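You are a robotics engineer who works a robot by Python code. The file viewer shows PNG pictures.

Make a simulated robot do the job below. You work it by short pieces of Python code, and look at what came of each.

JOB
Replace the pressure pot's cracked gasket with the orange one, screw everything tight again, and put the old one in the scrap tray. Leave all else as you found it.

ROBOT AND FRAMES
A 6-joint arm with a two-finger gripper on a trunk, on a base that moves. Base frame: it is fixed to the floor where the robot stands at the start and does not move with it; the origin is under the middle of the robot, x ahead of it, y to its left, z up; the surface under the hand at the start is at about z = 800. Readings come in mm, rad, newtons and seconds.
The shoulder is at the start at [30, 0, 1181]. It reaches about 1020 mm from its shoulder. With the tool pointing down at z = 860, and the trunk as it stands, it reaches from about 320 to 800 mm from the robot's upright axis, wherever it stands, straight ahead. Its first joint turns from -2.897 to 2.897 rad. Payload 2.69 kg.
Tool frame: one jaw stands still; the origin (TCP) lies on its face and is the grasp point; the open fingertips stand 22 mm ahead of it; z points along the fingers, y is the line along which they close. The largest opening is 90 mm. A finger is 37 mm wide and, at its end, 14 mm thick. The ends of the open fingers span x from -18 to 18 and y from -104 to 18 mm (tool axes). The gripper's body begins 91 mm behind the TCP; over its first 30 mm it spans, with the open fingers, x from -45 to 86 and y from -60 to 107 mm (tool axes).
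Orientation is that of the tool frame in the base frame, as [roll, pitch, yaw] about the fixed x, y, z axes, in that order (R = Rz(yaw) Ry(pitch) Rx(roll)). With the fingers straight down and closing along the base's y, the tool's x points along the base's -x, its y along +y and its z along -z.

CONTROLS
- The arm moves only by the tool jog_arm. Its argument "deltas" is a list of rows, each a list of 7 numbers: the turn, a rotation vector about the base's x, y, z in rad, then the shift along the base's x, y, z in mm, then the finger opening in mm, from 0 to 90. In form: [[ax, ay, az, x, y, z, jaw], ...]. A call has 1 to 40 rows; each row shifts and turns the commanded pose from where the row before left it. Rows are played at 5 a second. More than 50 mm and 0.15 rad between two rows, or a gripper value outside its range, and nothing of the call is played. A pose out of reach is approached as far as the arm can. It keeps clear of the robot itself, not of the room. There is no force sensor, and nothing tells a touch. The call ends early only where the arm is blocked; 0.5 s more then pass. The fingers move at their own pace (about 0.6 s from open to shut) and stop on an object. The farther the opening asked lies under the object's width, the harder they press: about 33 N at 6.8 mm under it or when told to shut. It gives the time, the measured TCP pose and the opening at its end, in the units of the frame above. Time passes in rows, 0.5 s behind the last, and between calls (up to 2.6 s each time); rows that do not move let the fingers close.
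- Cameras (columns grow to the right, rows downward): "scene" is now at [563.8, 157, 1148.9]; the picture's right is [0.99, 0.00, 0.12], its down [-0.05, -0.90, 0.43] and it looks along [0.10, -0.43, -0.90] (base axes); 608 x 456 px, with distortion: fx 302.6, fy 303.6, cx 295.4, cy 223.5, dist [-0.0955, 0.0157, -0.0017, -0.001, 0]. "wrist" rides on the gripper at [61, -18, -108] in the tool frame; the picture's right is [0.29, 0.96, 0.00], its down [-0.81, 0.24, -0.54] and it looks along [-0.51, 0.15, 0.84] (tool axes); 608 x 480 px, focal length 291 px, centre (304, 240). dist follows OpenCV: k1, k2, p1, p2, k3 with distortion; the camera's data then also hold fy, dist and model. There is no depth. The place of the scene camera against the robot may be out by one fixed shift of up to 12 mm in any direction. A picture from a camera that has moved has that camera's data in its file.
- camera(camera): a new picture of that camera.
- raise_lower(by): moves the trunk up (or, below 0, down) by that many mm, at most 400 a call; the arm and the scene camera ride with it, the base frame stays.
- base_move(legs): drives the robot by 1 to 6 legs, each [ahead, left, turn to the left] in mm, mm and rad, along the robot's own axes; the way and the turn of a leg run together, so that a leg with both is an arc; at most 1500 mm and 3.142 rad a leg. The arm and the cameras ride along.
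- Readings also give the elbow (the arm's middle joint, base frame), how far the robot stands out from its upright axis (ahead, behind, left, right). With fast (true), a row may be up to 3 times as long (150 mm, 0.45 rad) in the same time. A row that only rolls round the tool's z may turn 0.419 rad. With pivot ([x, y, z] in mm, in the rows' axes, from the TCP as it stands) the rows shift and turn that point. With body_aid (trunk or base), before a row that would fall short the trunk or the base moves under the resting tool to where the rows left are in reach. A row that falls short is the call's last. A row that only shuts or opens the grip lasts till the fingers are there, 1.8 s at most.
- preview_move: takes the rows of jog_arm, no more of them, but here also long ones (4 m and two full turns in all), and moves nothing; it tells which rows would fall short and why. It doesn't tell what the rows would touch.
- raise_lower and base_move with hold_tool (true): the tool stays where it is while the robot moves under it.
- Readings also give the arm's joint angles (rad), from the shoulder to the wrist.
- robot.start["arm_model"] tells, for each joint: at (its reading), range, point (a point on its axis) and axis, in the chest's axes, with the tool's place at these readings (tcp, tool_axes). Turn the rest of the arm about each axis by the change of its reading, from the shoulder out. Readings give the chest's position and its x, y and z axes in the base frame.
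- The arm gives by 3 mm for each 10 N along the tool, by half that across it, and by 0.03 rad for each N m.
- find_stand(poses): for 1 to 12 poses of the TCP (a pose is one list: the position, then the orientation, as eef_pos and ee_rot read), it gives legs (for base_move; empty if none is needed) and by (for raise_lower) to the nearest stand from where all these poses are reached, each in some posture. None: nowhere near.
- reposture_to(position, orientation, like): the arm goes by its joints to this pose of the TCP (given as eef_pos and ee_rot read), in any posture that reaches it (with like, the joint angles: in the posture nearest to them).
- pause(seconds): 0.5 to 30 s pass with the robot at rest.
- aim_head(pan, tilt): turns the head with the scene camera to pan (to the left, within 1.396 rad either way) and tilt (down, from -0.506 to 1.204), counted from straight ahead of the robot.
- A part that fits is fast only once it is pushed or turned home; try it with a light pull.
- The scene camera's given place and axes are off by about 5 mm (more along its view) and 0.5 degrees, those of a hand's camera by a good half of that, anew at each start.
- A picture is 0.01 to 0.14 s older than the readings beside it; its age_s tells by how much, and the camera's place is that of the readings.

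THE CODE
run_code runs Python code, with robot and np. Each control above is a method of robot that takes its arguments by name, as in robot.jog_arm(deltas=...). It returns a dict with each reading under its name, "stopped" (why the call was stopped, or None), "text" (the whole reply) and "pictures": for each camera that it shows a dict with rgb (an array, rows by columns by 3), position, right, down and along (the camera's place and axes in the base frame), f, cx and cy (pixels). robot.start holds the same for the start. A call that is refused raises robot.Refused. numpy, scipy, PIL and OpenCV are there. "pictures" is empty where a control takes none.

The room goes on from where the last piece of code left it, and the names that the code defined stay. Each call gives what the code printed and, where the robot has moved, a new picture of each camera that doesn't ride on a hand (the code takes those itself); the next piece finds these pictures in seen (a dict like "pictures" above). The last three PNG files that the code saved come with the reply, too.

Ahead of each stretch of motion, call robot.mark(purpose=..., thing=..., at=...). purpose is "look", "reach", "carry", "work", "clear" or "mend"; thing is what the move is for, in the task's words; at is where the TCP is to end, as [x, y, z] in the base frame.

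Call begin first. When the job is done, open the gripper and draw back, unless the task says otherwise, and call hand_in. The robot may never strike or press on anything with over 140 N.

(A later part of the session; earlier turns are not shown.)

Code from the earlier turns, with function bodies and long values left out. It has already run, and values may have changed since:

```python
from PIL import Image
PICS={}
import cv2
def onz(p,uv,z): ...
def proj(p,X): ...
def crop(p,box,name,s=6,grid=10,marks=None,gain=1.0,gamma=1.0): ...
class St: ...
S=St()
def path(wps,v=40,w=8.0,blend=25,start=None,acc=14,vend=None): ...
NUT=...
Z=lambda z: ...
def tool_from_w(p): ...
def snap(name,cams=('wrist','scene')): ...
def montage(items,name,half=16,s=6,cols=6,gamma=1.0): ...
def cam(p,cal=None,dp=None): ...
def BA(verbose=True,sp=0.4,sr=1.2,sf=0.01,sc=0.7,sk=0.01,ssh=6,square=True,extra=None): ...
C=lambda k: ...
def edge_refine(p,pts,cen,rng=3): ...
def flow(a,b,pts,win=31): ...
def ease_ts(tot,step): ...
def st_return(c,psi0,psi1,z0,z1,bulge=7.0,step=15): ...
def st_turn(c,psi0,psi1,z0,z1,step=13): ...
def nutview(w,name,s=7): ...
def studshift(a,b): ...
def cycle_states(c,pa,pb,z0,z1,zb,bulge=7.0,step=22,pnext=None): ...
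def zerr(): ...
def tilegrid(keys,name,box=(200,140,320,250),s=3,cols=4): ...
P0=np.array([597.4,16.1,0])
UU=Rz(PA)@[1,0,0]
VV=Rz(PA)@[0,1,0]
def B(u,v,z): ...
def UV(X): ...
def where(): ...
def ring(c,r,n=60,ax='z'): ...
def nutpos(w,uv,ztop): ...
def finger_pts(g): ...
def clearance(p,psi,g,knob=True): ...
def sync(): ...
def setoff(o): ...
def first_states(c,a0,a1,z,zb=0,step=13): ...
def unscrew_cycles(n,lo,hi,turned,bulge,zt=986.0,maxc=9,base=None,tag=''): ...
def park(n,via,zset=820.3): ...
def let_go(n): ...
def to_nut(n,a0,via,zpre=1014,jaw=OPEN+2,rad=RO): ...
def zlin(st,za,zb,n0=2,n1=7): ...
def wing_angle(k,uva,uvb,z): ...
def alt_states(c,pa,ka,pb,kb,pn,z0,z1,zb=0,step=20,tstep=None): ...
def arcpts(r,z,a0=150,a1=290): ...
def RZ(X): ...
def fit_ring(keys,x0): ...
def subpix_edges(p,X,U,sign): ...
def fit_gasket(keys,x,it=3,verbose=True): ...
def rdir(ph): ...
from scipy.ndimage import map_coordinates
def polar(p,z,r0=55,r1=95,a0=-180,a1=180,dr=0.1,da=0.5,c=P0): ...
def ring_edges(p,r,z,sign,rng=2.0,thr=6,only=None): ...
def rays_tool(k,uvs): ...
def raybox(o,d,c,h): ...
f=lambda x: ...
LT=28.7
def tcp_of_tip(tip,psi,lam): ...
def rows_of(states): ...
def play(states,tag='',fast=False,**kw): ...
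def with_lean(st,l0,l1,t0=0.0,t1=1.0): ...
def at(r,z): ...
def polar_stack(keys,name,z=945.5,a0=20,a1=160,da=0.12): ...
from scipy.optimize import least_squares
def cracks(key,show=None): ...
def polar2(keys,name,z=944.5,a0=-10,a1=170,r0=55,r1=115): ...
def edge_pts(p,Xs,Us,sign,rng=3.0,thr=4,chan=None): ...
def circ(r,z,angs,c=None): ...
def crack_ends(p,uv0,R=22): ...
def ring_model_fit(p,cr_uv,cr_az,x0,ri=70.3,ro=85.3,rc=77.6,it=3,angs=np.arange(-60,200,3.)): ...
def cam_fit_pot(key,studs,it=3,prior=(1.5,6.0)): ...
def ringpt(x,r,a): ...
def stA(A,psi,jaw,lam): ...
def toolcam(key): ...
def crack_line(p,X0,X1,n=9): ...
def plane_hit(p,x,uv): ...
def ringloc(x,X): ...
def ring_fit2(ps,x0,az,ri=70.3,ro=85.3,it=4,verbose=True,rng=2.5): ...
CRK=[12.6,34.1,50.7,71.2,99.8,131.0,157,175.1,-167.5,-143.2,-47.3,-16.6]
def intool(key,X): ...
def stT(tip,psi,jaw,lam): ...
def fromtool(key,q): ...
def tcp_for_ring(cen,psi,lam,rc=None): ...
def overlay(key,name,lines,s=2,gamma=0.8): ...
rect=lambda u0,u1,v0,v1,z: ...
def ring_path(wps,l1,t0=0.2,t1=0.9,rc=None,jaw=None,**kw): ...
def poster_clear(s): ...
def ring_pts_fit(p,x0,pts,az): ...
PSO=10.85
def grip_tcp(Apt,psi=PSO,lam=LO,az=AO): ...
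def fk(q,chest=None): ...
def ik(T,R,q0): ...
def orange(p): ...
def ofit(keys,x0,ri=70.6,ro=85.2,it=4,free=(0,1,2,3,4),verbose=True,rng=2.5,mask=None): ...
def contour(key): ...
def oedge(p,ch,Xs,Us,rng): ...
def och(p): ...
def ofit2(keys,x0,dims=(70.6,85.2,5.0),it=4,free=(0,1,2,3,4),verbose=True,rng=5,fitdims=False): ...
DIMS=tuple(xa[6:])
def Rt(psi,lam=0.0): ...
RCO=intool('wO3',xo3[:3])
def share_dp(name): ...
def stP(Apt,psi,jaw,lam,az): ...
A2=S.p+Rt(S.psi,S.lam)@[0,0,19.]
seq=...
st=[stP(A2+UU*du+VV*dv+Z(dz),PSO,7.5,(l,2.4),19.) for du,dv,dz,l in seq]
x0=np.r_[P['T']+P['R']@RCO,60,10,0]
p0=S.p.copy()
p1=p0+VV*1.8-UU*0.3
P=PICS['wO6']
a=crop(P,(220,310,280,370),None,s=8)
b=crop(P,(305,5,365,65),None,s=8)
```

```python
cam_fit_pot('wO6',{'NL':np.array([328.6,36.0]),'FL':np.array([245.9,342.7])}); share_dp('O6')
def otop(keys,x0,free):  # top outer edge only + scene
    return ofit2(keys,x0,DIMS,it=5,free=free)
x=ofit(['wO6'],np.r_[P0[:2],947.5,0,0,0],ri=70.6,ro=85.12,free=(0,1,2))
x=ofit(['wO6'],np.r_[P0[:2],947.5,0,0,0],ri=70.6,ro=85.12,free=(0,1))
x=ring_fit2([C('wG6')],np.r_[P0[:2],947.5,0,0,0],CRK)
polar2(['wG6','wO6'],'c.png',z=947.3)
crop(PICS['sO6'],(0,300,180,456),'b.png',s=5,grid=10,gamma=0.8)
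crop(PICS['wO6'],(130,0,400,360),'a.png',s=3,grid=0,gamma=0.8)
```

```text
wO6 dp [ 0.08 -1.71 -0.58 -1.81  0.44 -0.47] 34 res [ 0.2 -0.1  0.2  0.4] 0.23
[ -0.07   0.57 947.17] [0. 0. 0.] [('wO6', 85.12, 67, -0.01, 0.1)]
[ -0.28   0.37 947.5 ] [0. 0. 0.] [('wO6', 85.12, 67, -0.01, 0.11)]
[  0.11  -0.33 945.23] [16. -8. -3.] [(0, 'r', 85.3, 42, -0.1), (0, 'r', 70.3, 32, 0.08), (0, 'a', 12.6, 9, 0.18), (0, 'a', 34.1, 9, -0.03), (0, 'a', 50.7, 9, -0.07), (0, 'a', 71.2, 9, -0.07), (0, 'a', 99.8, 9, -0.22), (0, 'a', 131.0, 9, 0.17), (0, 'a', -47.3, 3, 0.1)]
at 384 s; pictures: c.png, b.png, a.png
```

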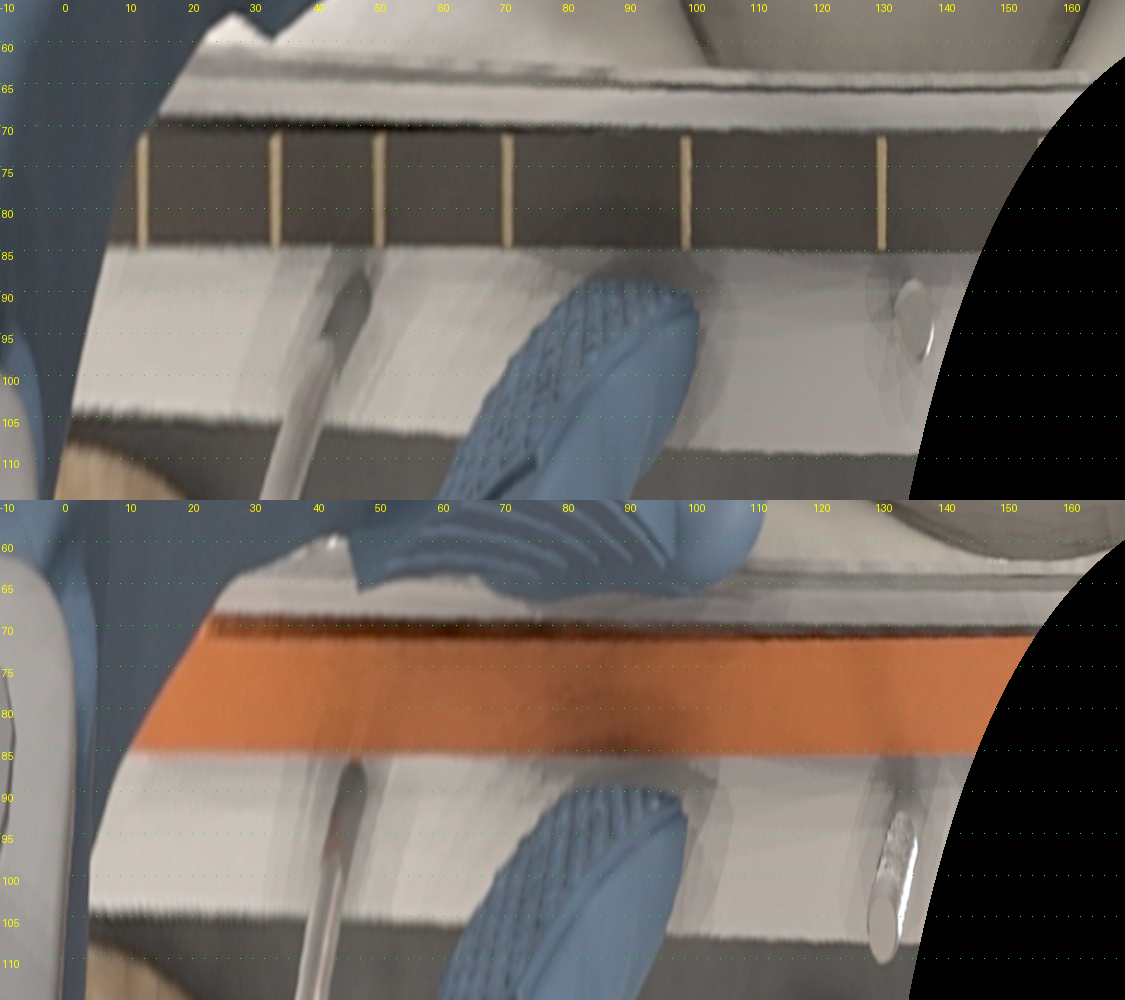

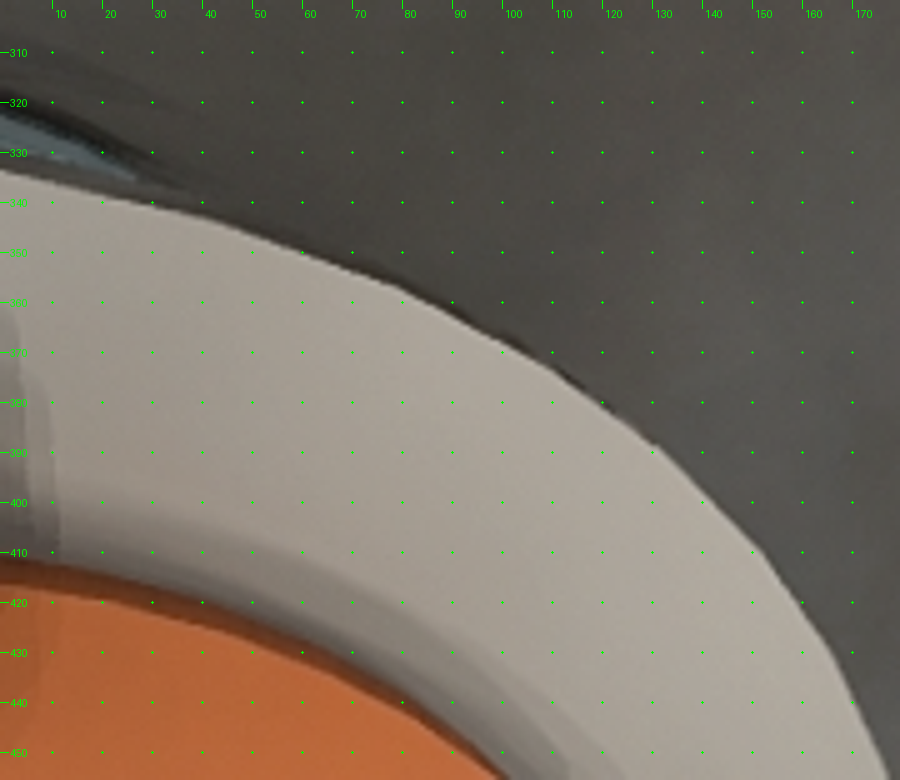

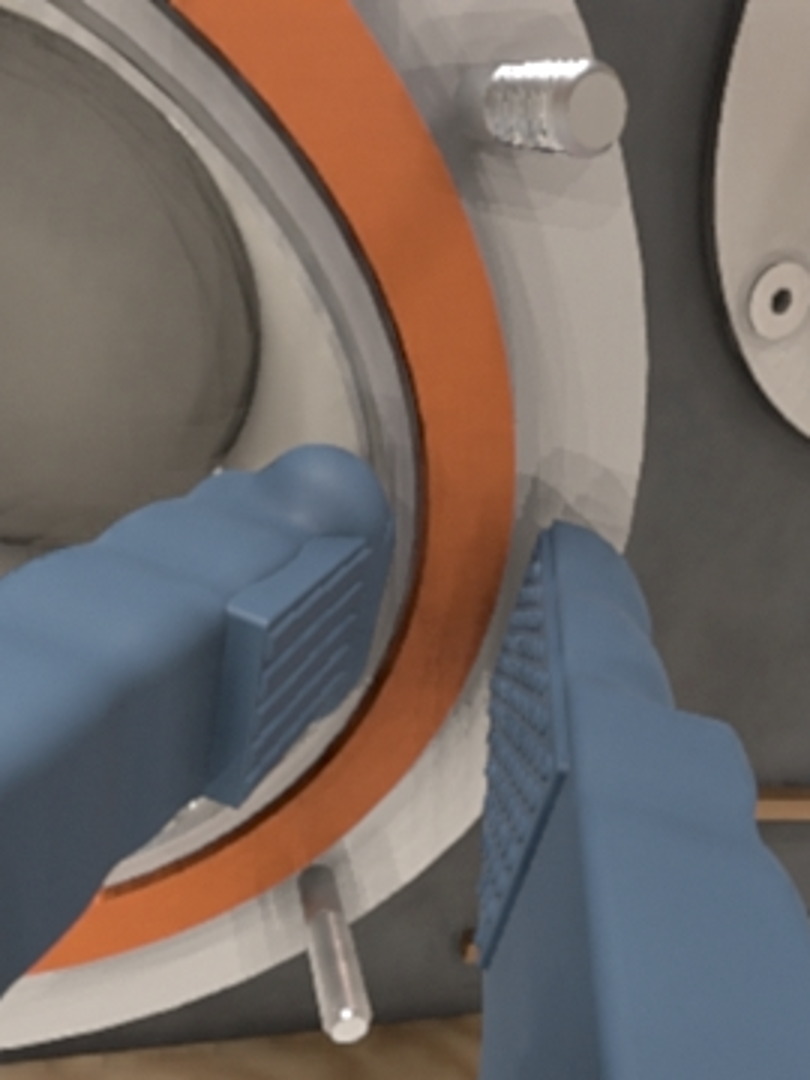

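```python
robot.mark(purpose='work',thing='orange gasket',at=[float(v) for v in B(0,76.5,969)])
tp=S.p+Rt(S.psi,S.lam)@[0,0,LT]; print(UV(tp)); L0=np.array(S.lam,float)
def stT(tip,psi,jaw,lam): return (tcp_of_tip(tip,psi,lam),psi,jaw,lam)
st=[stT(tp+VV*0.5+Z(3),PSO,24,L0*0.95),stT(B(0,87,955),PSO,26,L0*0.75),stT(B(0,83,957),PSO,26,L0*0.45),stT(B(0,78.5,956),PSO,26,L0*0.15),stT(B(0,76.5,952.5),PSO,26,L0*0),
    stT(B(0,76.5,948),PSO,26,L0*0),stT(B(0,76.5,943.5),PSO,26,L0*0),stT(B(0,76.5,939.5),PSO,26,L0*0),stT(B(0,76.5,939.5),PSO,26,L0*0)]
play(st,'press near'); S.lam=0.0; snap('O7',('wrist',))
crop(PICS['wO7'],(130,0,400,360),'a.png',s=3,grid=0,gamma=0.8)
```

```text
[  0.02  91.47 947.2 ]
press near t=385.8 cmd=[583.    91.23 968.2 ] psi=10.8 | meas=[582.   91.7 977.9] d=[-1.    0.47  9.7 ] dpsi=-0.16 lean=[0.03 0.16] gap=25.7 q7=0.098 stop=None
  snap O7 T [581.86  91.05 975.82] d [-1.14 -0.18  7.62] lean [0.11 0.01]
at 386 s; pictures: scene, a.png
```

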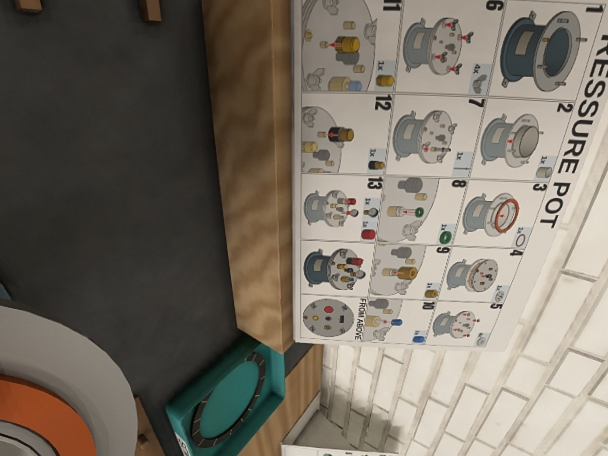

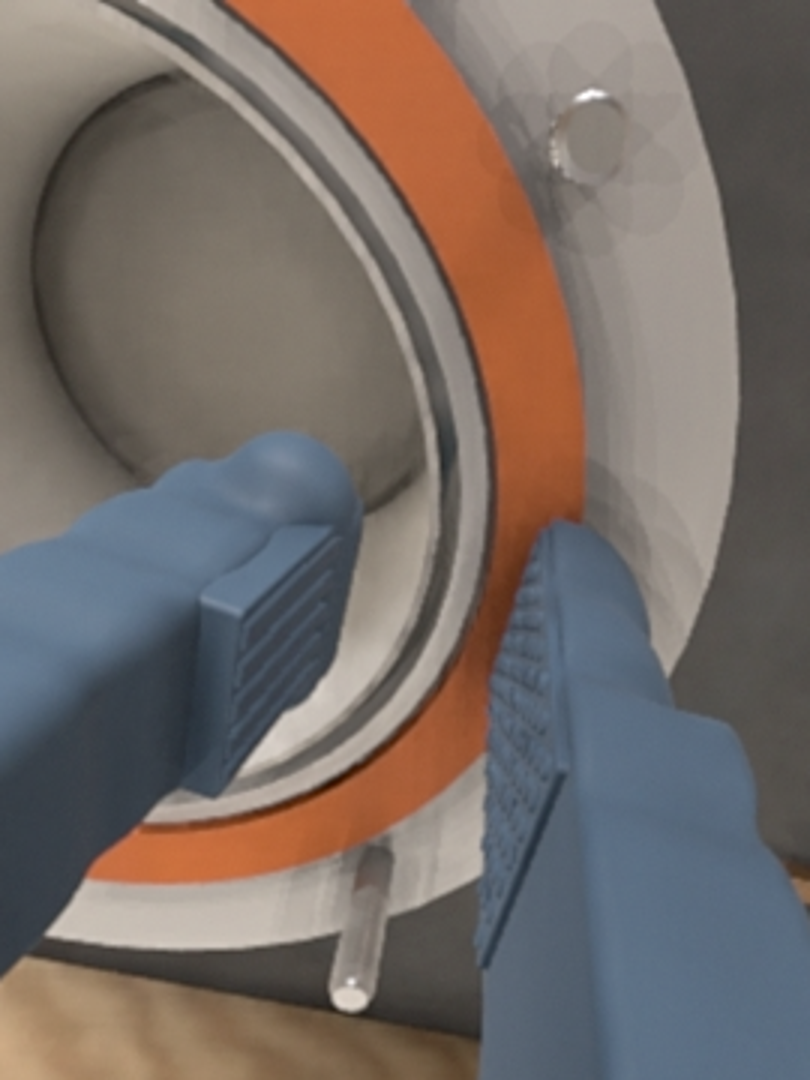

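```python
robot.mark(purpose='work',thing='orange gasket',at=[float(v) for v in B(0,-80.5,968)])
st=path([(B(0,76.5,990),PSO,26,10),(B(0,-80.5,990),PSO,26),(B(0,-80.5,977),PSO,26,8),(B(0,-80.5,968.2),PSO,26,4.5)],v=32,acc=12,blend=8)
st+=[st[-1]]
play(st,'press far'); snap('O8')
Image.fromarray(PICS['wO8']['rgb']).resize((1216,960),Image.BICUBIC).save('a.png')
crop(PICS['sO8'],(0,200,256,456),'b.png',s=4,grid=0,gamma=0.8)
cam_fit_pot('wO7',{'NL':np.array([326.5,46.5]),'FL':np.array([246.5,331.8])})
polar2(['wG6','wO7'],'c.png',z=945.5)
```

```text
press far t=388.3 cmd=[612.55 -62.96 968.2 ] psi=10.8 | meas=[612.6 -63.4 977.5] d=[ 0.05 -0.44  9.3 ] dpsi=-0.10 lean=[-0.05  0.26] gap=25.7 q7=-0.264 stop=None
  snap O8 T [612.6  -64.75 974.79] d [ 0.04 -1.79  6.59] lean [0.12 0.13]
wO7 dp [ 0.57 -0.19 -0.33 -0.63 -0.29 -0.76] 34 res [ 2.3 -0.   0.   1. ] 0.11
at 388 s; pictures: scene, a.png, b.png, c.png
```

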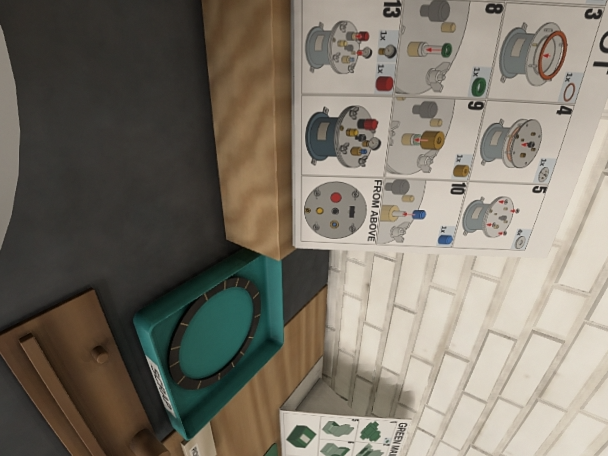

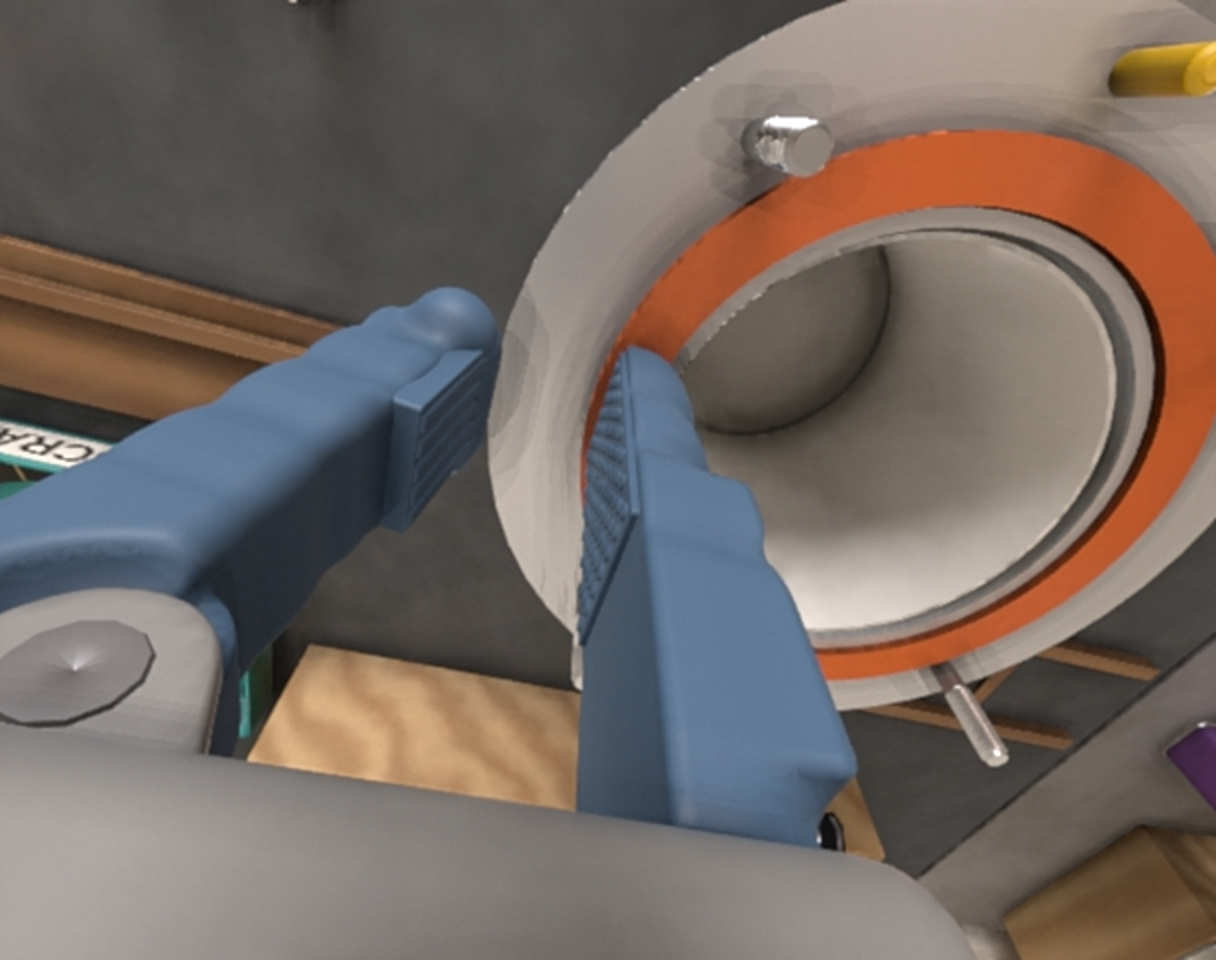

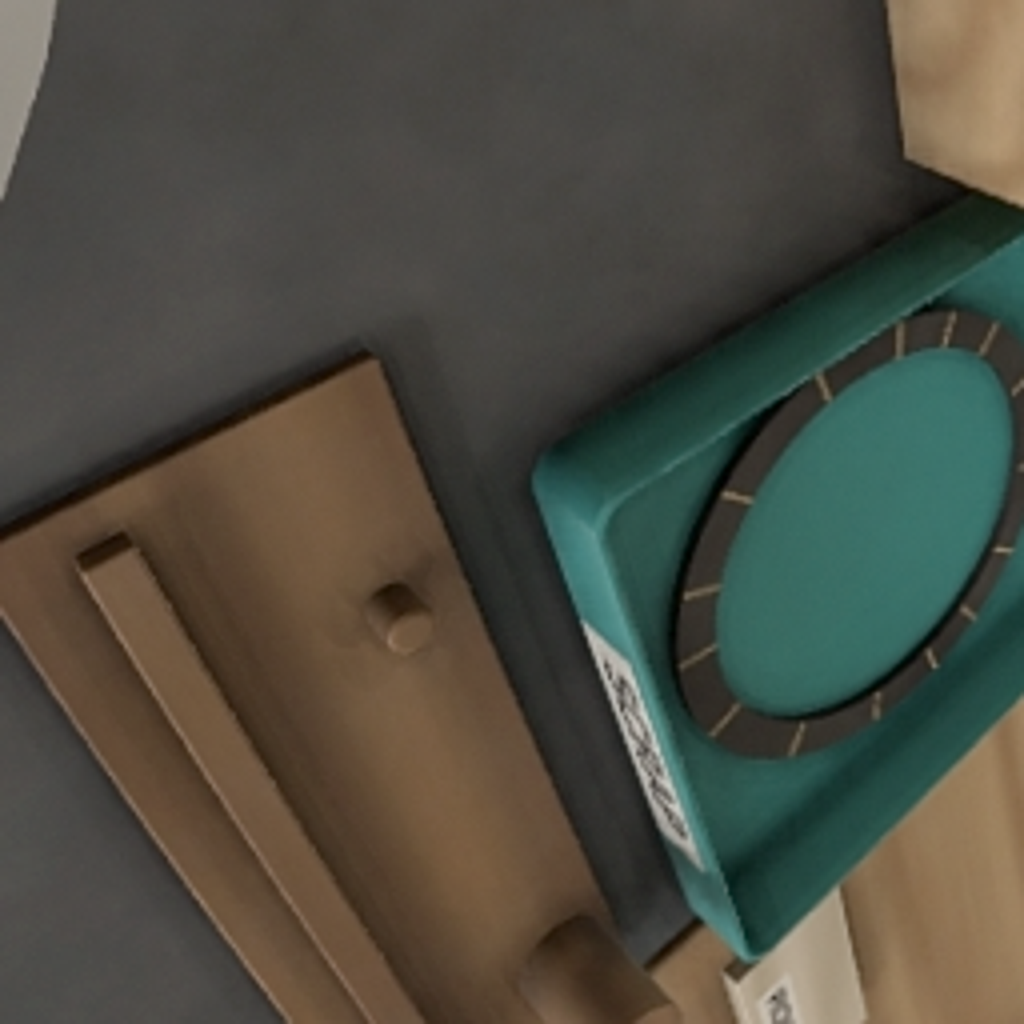

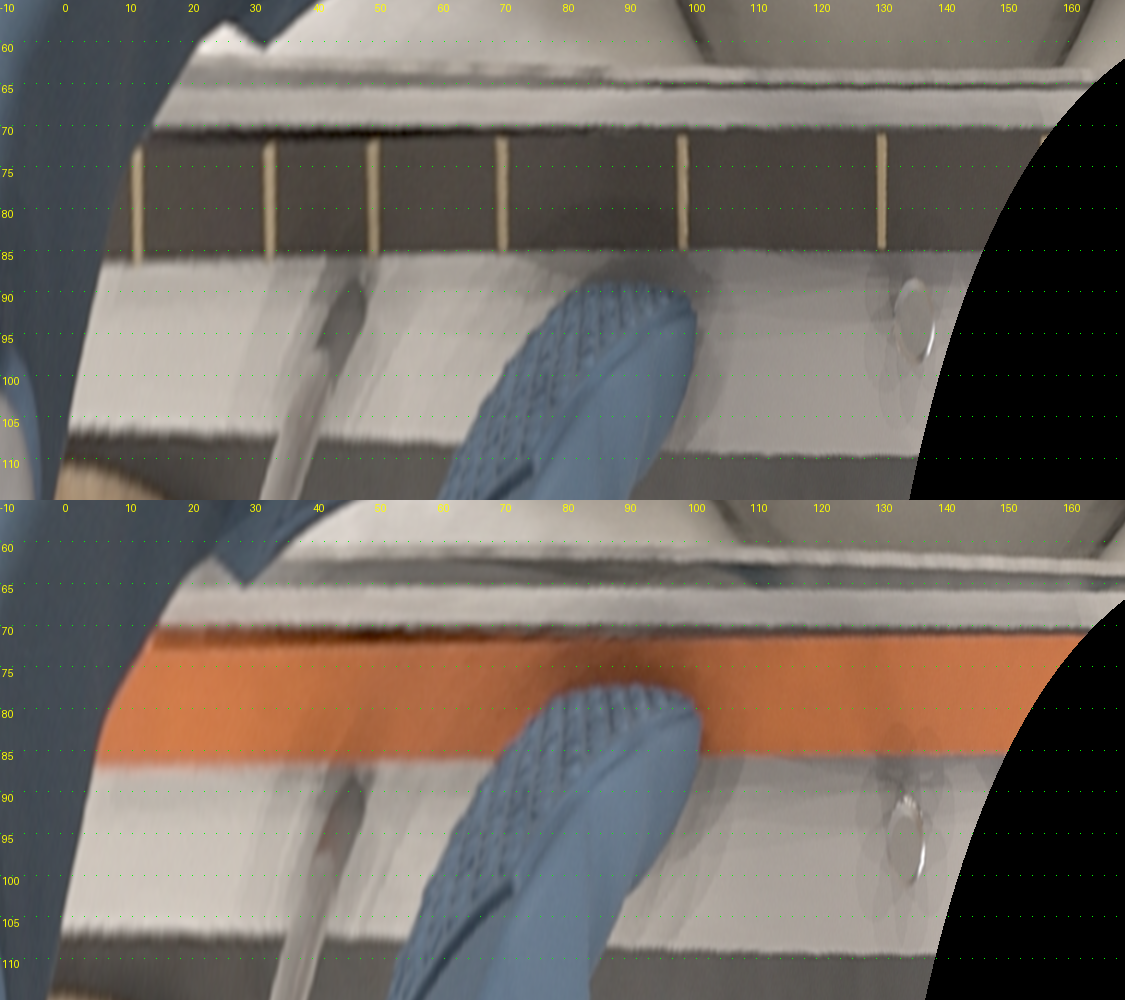

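```python
polar2(['wG0','wO8'],'a.png',z=945.5,a0=-180,a1=180,r0=50,r1=92)
a=crop(PICS['wG0'],(150,110,400,330),None,s=4,grid=0,gamma=0.8); a.save('b.png')
crop(PICS['wO8'],(320,60,608,360),'c.png',s=4,grid=0,gamma=0.8)
```

```text
at 388 s; pictures: a.png, b.png, c.png
```

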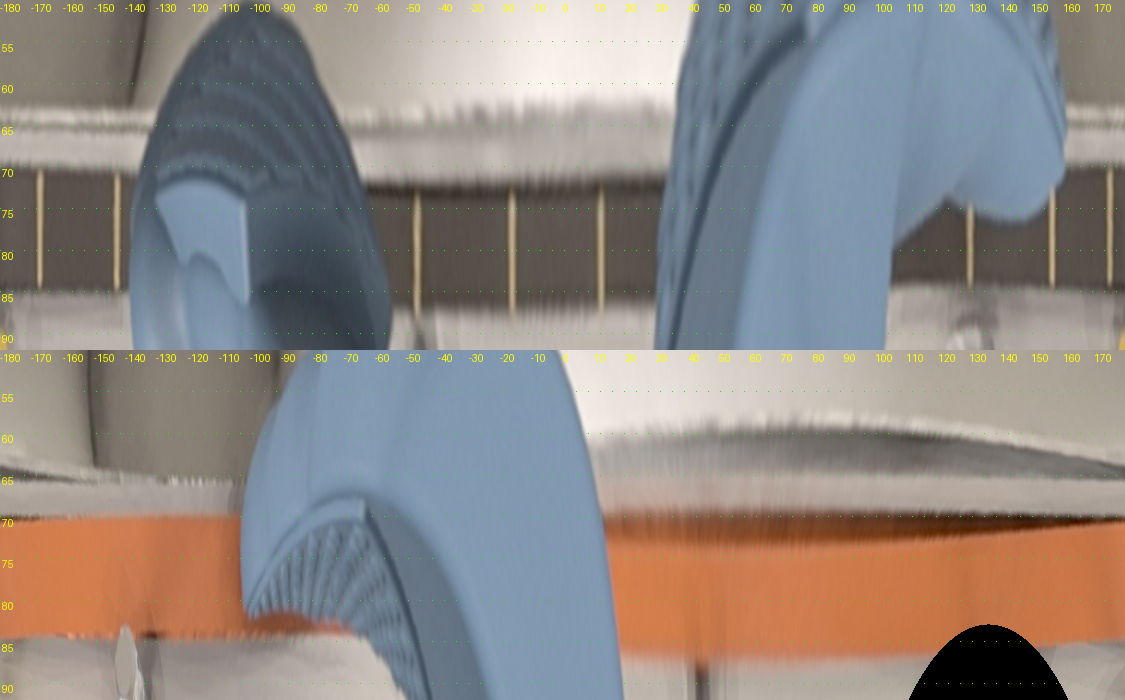

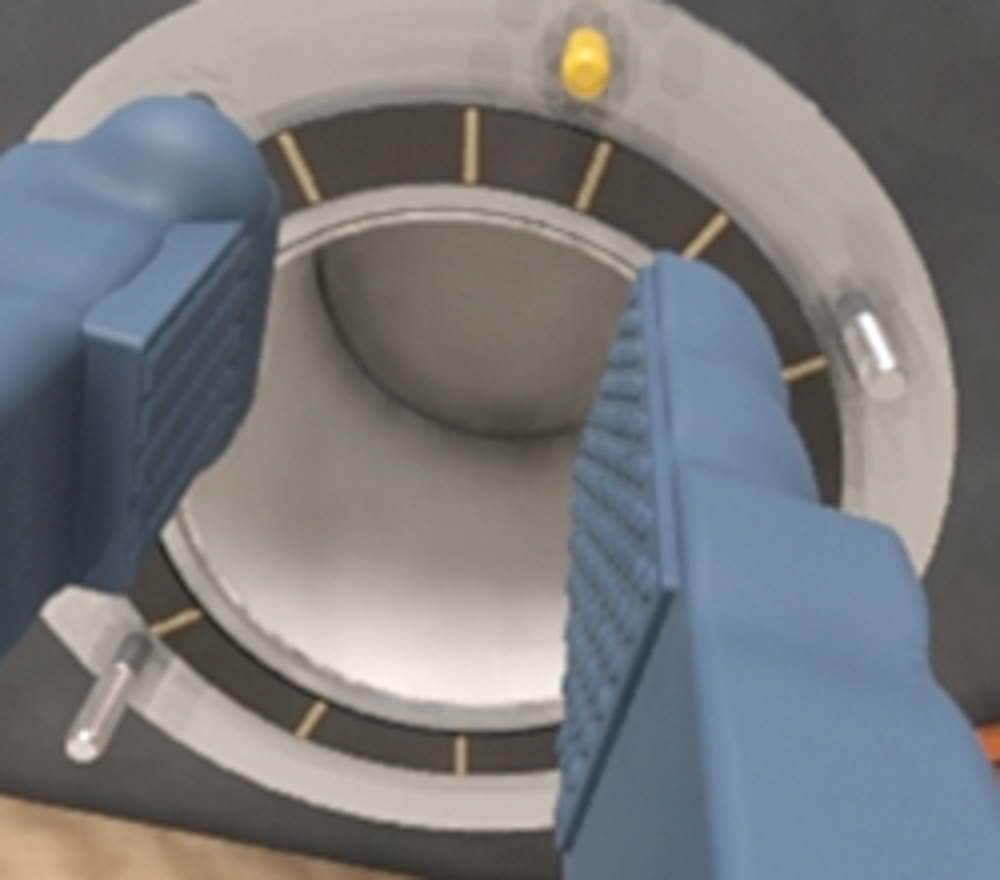

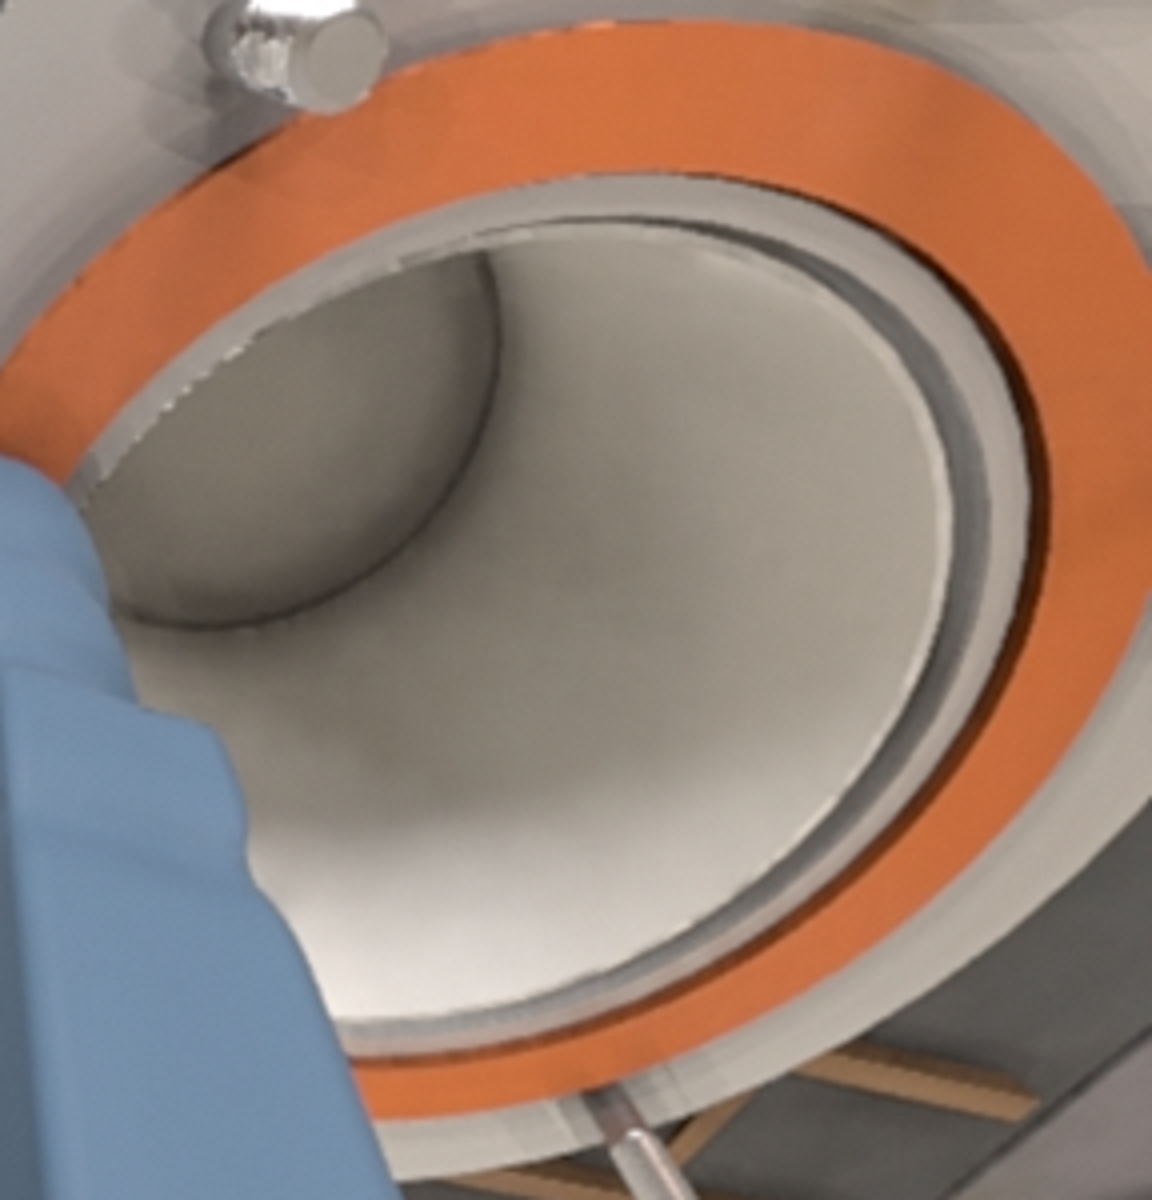

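```python
def dark_line(p,c,r,z,rng=6):
    g=cv2.GaussianBlur(cv2.cvtColor(p['rgb'],cv2.COLOR_RGB2GRAY).astype(np.float32),(0,0),0.7); out=[]; a=p['rgb'].astype(int)
    for an in np.arange(0,360,4.):
        U=rdir(an); X=np.r_[c[:2],z]+U*r; t=np.arange(-rng,rng,0.1); v=X-p['position']
        if v@p['along']<0.5*np.linalg.norm(v): continue
        top=p['position']+v*(946-p['position'][2])/v[2]
        if np.hypot(*(top-P0)[:2])>57: continue
        uv=proj(p,X+np.outer(t,U))
        if uv.min()<2 or uv[:,0].max()>605 or uv[:,1].max()>477: continue
        col=a[uv[:,1].round().astype(int),uv[:,0].round().astype(int)]
        if (col[:,2]-col[:,0]>3).any(): continue
        val=map_coordinates(g,[uv[:,1],uv[:,0]],order=3); i=np.argmin(val)
        if 5<i<len(t)-6 and val[i]<val[0]-2 and val[i]<val[-1]-2: out.append(uv[i])
    return np.array(out)
for k in ('wG6','wG12','wG16','wO3','wO4','wO5','wO6','wO7','wO8'):
    p=C(k); c=P0.copy(); z=812.
    for it in range(4):
        e=dark_line(p,c,62.5,z,rng=9 if it<2 else 5)
        if len(e)<6: break
        o=least_squares(lambda x: np.hypot(*(onz(p,e,x[2])[:,:2]-x[:2]).T)-62.5,np.r_[c[:2],z],loss='cauchy',f_scale=0.5); c=np.r_[o.x[:2],0]; z=o.x[2]
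    if len(e)>=6:
        o2=least_squares(lambda x: np.hypot(*(onz(p,e,812)[:,:2]-x[:2]).T)-x[2],np.r_[c[:2],62.5],loss='cauchy',f_scale=0.5)
        print(k,len(e),UV(o.x).round(1),np.abs(o.fun).mean().round(2),UV(np.r_[o2.x[:2],0]).round(1),o2.x[2].round(1))
polar2(['wO4','wO5','wO6'],'a.png',z=945.5,a0=90,a1=180,r0=55,r1=80)
```

```text
wG6 29 [  0.7  -2.1 800.2] 0.1 [-2.   1.1  0. ] 59.8
wG12 47 [  0.6  -1.7 800.5] 0.16 [-1.9 -0.8  0. ] 59.9
wG16 60 [  1.7  -0.1 799.8] 0.22 [-1.1  0.4  0. ] 59.6
wO3 57 [  1.    1.9 799.7] 0.14 [-1.5  2.8  0. ] 60.0
wO4 60 [  0.2  -1.4 800.9] 0.15 [-2.  -0.3  0. ] 60.0
wO5 59 [  0.7  -0.3 800.6] 0.2 [-1.7  0.7  0. ] 59.9
wO6 47 [  0.7  -2.7 801.3] 0.19 [-1.5 -1.5  0. ] 60.0
wO7 31 [  1.   -4.7 799.6] 0.12 [-1.8 -1.9  0. ] 59.8
wO8 33 [  1.4  -0.4 798.2] 0.14 [-1.7 -5.1  0. ] 59.5
at 388 s; pictures: a.png
```

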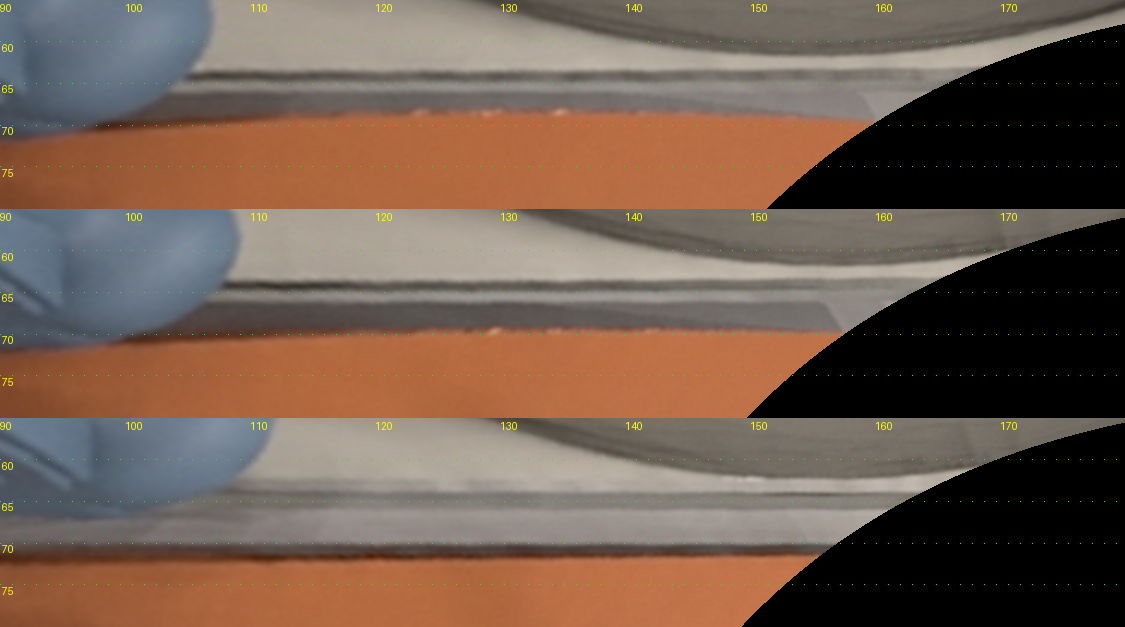

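```python
robot.mark(purpose='mend',thing='liner in the pot',at=[float(v) for v in B(0,43,937)])
st=path([(B(0,-80.5,992),PSO,22,10),(B(0,30,992),PSO,12),(B(0,36,934),PSO,12,16)],v=32,acc=12,blend=14)
st=with_lean(st,0,20,0.2,0.85)
print([UV(s[0]).round(0).tolist()+[round(s[3])] for s in st])
t=robot.preview_move(deltas=rows_of(st))['text'][:200]; print(t)
play(st,'into liner'); snap('O9',('wrist',))
Image.fromarray(PICS['wO9']['rgb']).resize((1216,960),Image.BICUBIC).save('a.png')
polar2(['wO9'],'c.png',z=945.5,a0=-30,a1=170,r0=45,r1=95)
```

```text
[[0.0, -81.0, 977.0, 0], [0.0, -79.0, 988.0, 0], [-0.0, -59.0, 992.0, 1], [-0.0, -29.0, 992.0, 5], [-0.0, 1.0, 992.0, 9], [0.0, 27.0, 988.0, 13], [-0.0, 32.0, 972.0, 17], [0.0, 34.0, 957.0, 20], [0.0, 35.0, 942.0, 20], [0.0, 36.0, 934.0, 20]]
every row is in reach
into liner t=390.6 cmd=[590.62  51.46 934.  ] psi=10.8 | meas=[588.4  50.8 933.5] d=[-2.22 -0.66 -0.5 ] dpsi=0.14 lean=[-3.83 19.08] gap=12.4 q7=-0.791 stop=None
  snap O9 T [589.58  50.35 932.03] d [-1.05 -1.1  -1.97] lean [-3.78 18.88]
at 391 s; pictures: scene, a.png, c.png
```

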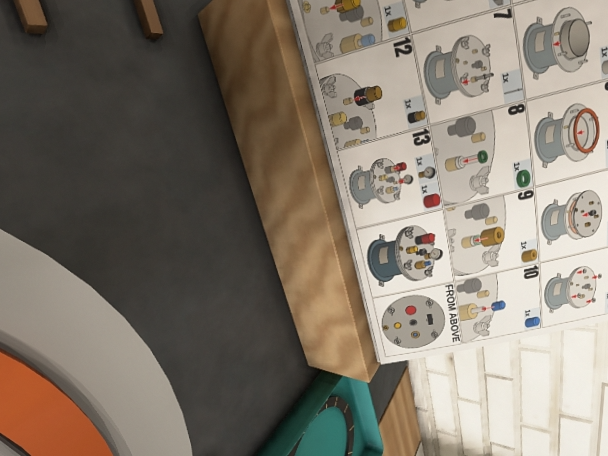

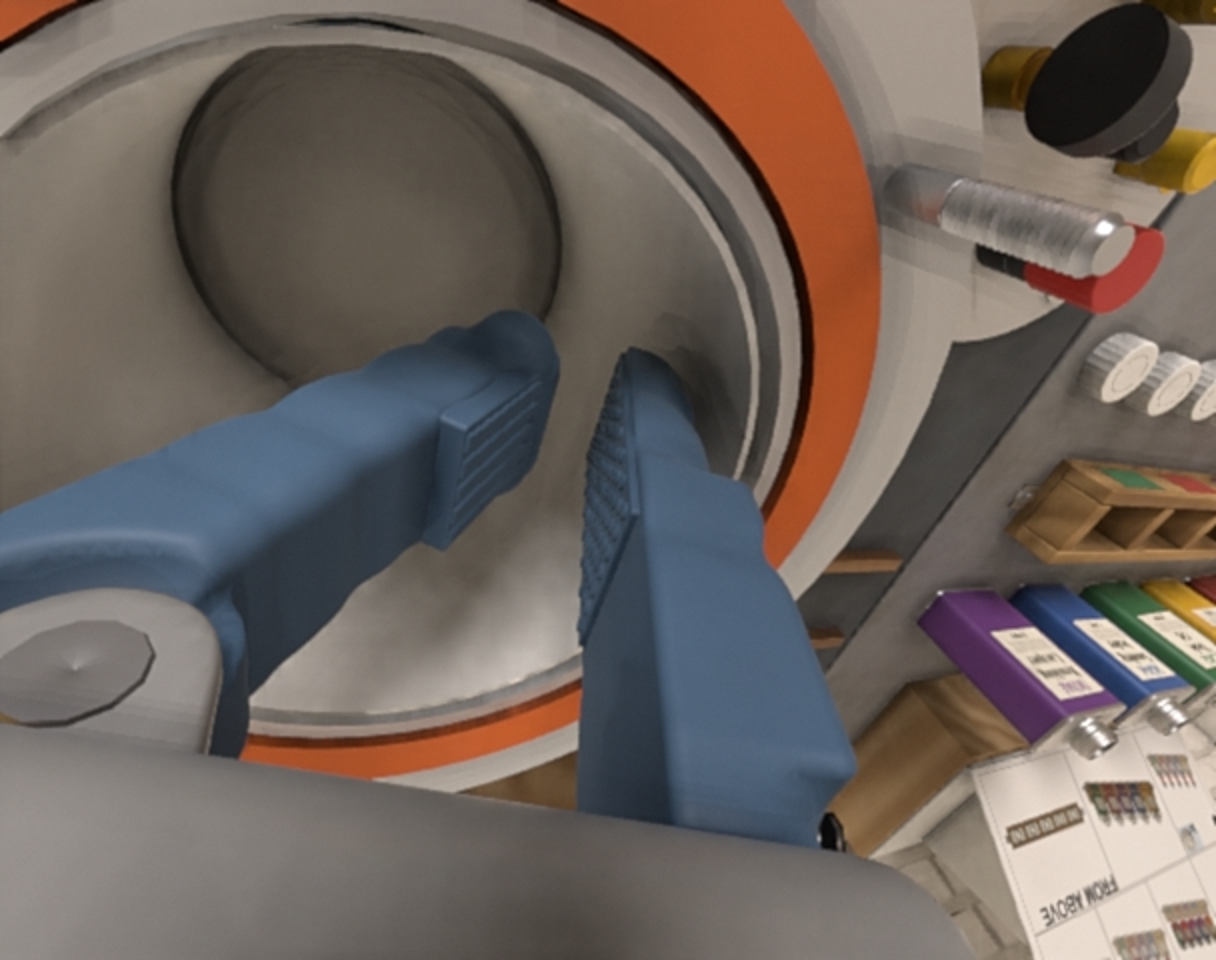

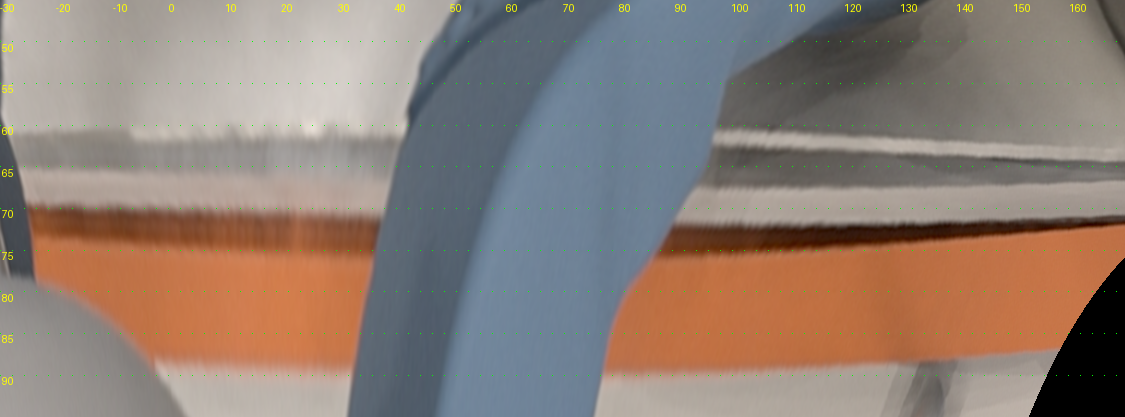

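```python
play([(B(0,v,z),PSO,12,20) for v,z in ((40,934),(42.5,935),(44,936.2),(45,937.4))],'nudge'); snap('O10',('wrist',))
Image.fromarray(PICS['wO10']['rgb']).resize((1216,960),Image.BICUBIC).save('a.png')
polar2(['wO9','wO10'],'c.png',z=945.5,a0=-30,a1=250,r0=45,r1=95)
```

```text
nudge t=391.6 cmd=[588.93  60.3  937.4 ] psi=10.8 | meas=[589.3  57.6 937.5] d=[ 0.37 -2.7   0.1 ] dpsi=-0.11 lean=[-3.79 18.98] gap=12.4 q7=-0.775 stop=None
  snap O10 T [586.91  57.88 935.64] d [-2.02 -2.41 -1.76] lean [-3.77 18.8 ]
at 392 s; pictures: scene, a.png, c.png
```

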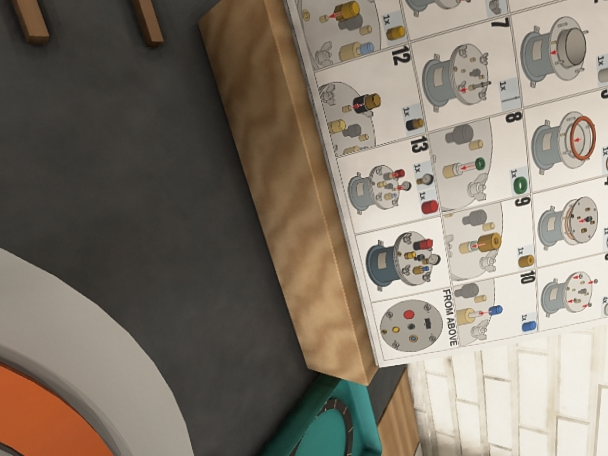

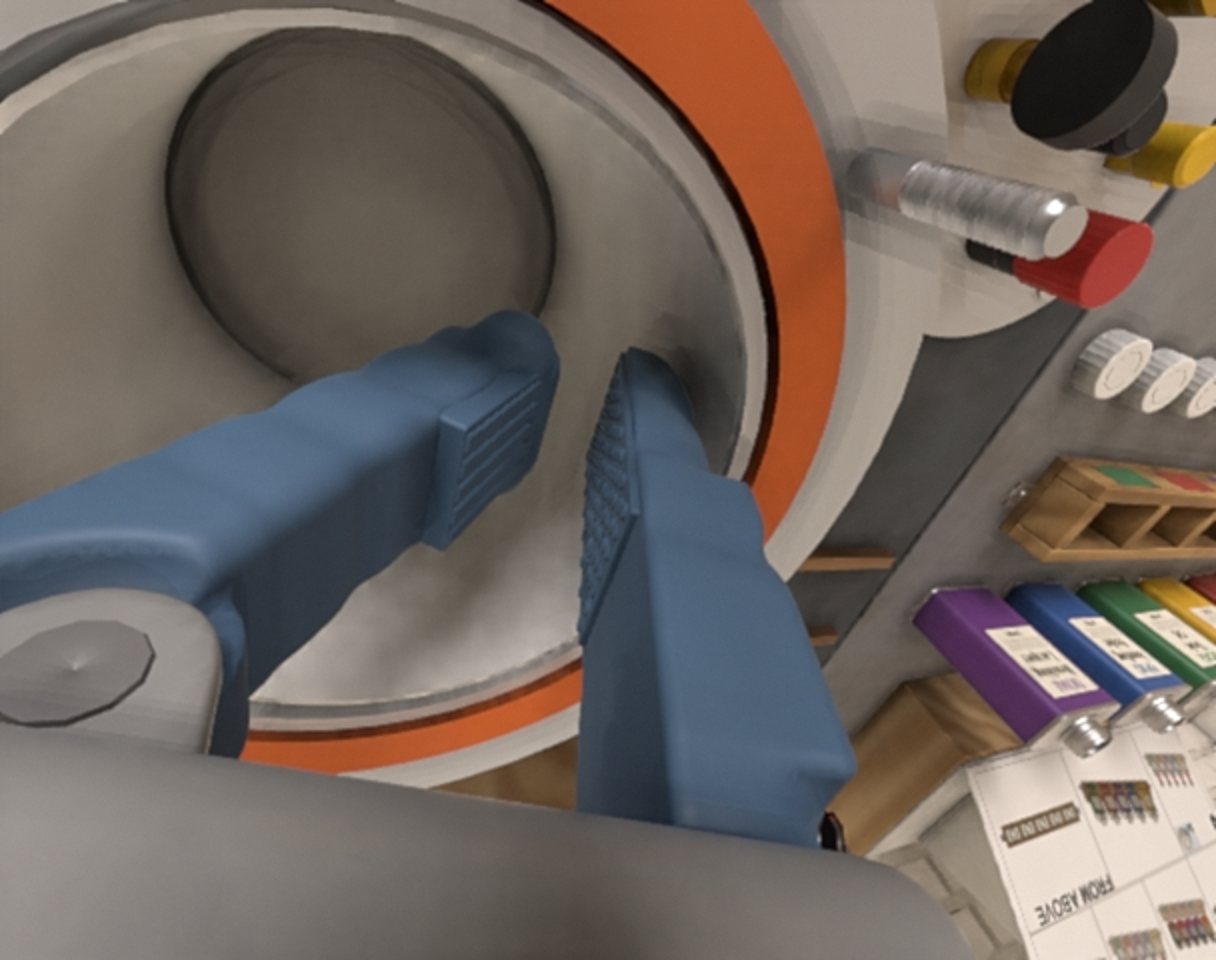

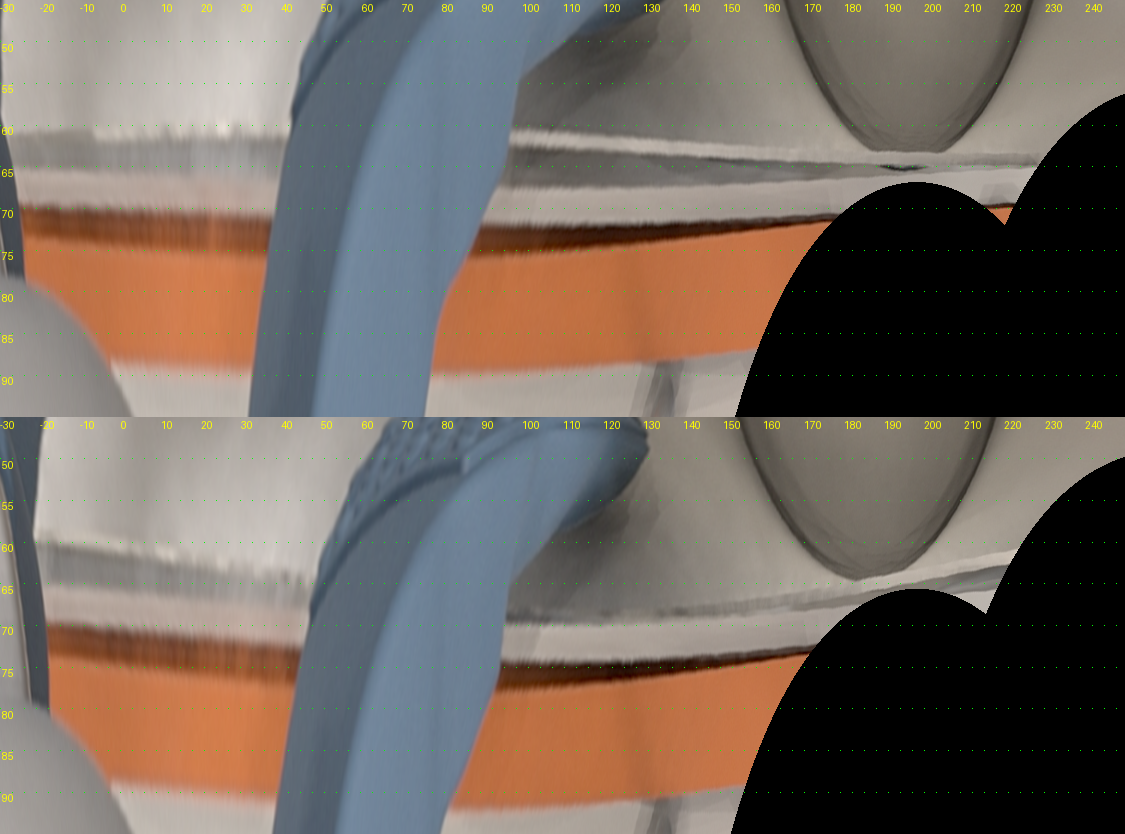

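```python
a=crop(PICS['wO9'],(520,90,580,150),None,s=8);b=crop(PICS['wO10'],(500,85,560,145),None,s=8)
Image.fromarray(np.hstack([a,b])).save('a.png')
def cam_fit_gasket(key,studs,it=4,gc=None):
    P=PICS[key]; dp=np.zeros(6); gc=B(-0.1,0.5,947.3) if gc is None else gc
    for _ in range(it):
        p=cam(P,dp=dp); X,U=circ(109.6,942.8,np.arange(-180,180,3.)); ok=((X-p['position'])*U).sum(1)>5
        e=edge_pts(p,X[ok],U[ok],-1,rng=5,thr=8)
        X,U=circ(85.12,0,np.arange(-180,180,3.),c=gc); ok=((X-p['position'])*U).sum(1)>5
        e2=oedge(p,och(p),X[ok],U[ok],14 if _<2 else 6)
        def f(dp):
            p=cam(P,dp=dp); out=[(np.hypot(*(onz(p,e,942.8)[:,:2]-P0[:2]).T)-109.6)*0.6,(np.hypot(*(onz(p,e2,gc[2])[:,:2]-gc[:2]).T)-85.12)*0.8]
            for n,uv in studs.items(): out.append((proj(p,np.r_[NUT[n][:2],979.5])-uv)*0.7)
            out.append(dp[:3]/3); out.append(dp[3:]/8); return np.concatenate(out)
        o=least_squares(f,dp,loss='cauchy',f_scale=0.7); dp=o.x
    print(key,'dp',dp.round(2),len(e),len(e2),'res',o.fun[-6-2*len(studs):-6].round(1),np.abs(o.fun[:len(e)+len(e2)]).mean().round(2)); P['dp']=dp; return dp
cam_fit_gasket('wO9',{'NL':np.array([555.5,125.])}); cam_fit_gasket('wO10',{'NL':np.array([532.5,116.])})
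for k in ('wO9','wO10'):
    p=C(k); c=P0.copy()
    for it in range(4):
        e=dark_line(p,c,62.5,800.3,rng=9 if it<2 else 5)
        o=least_squares(lambda x: np.hypot(*(onz(p,e,x[2])[:,:2]-x[:2]).T)-62.5,np.r_[c[:2],800.3],loss='cauchy',f_scale=0.5); c=np.r_[o.x[:2],0]
    print(k,len(e),UV(o.x).round(1),np.abs(o.fun).mean().round(2),'TCP',UV(fromtool(k,[0,0,0])))
polar2(['wO9','wO10'],'c.png',z=945.5,a0=-30,a1=250,r0=45,r1=95)
# far background, same features
for k,qs in (('wO9',[(450,281),(458,306),(490,54)]),('wO10',[(447,279),(456,305),(482,47)])):
    print(k,[UV(onz(cam(PICS[k],dp=np.zeros(6)),np.array(q,float),800)).round(1) for q in qs],[UV(onz(C(k),np.array(q,float),800)).round(1) for q in qs])
```

```text
wO9 dp [ 0.5  -1.79 -0.15  1.27  0.58 -1.08] 20 40 res [0.3 0.1] 0.29
wO10 dp [ 1.89 -2.51 -1.49  0.63 -1.34 -0.49] 17 40 res [-0. -0.] 0.3
wO9 34 [  0.9  -2.6 801.3] 0.16 TCP [ -1.06  33.33 931.94]
wO10 38 [  0.1   1.9 801.4] 0.11 TCP [ -0.89  40.19 934.26]
wO9 [array([160.2, 396.4, 800. ]), array([223. , 467.9, 800. ]), array([-110.8,  230.6,  800. ])] [array([161. , 395.2, 800. ]), array([224.1, 466.9, 800. ]), array([-110.5,  229.4,  800. ])]
wO10 [array([157.5, 398.8, 800. ]), array([222.3, 473.5, 800. ]), array([-114.3,  229.2,  800. ])] [array([158.4, 394.2, 800. ]), array([223.1, 468.7, 800. ]), array([-112.1,  225. ,  800. ])]
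at 392 s; pictures: a.png, c.png
```

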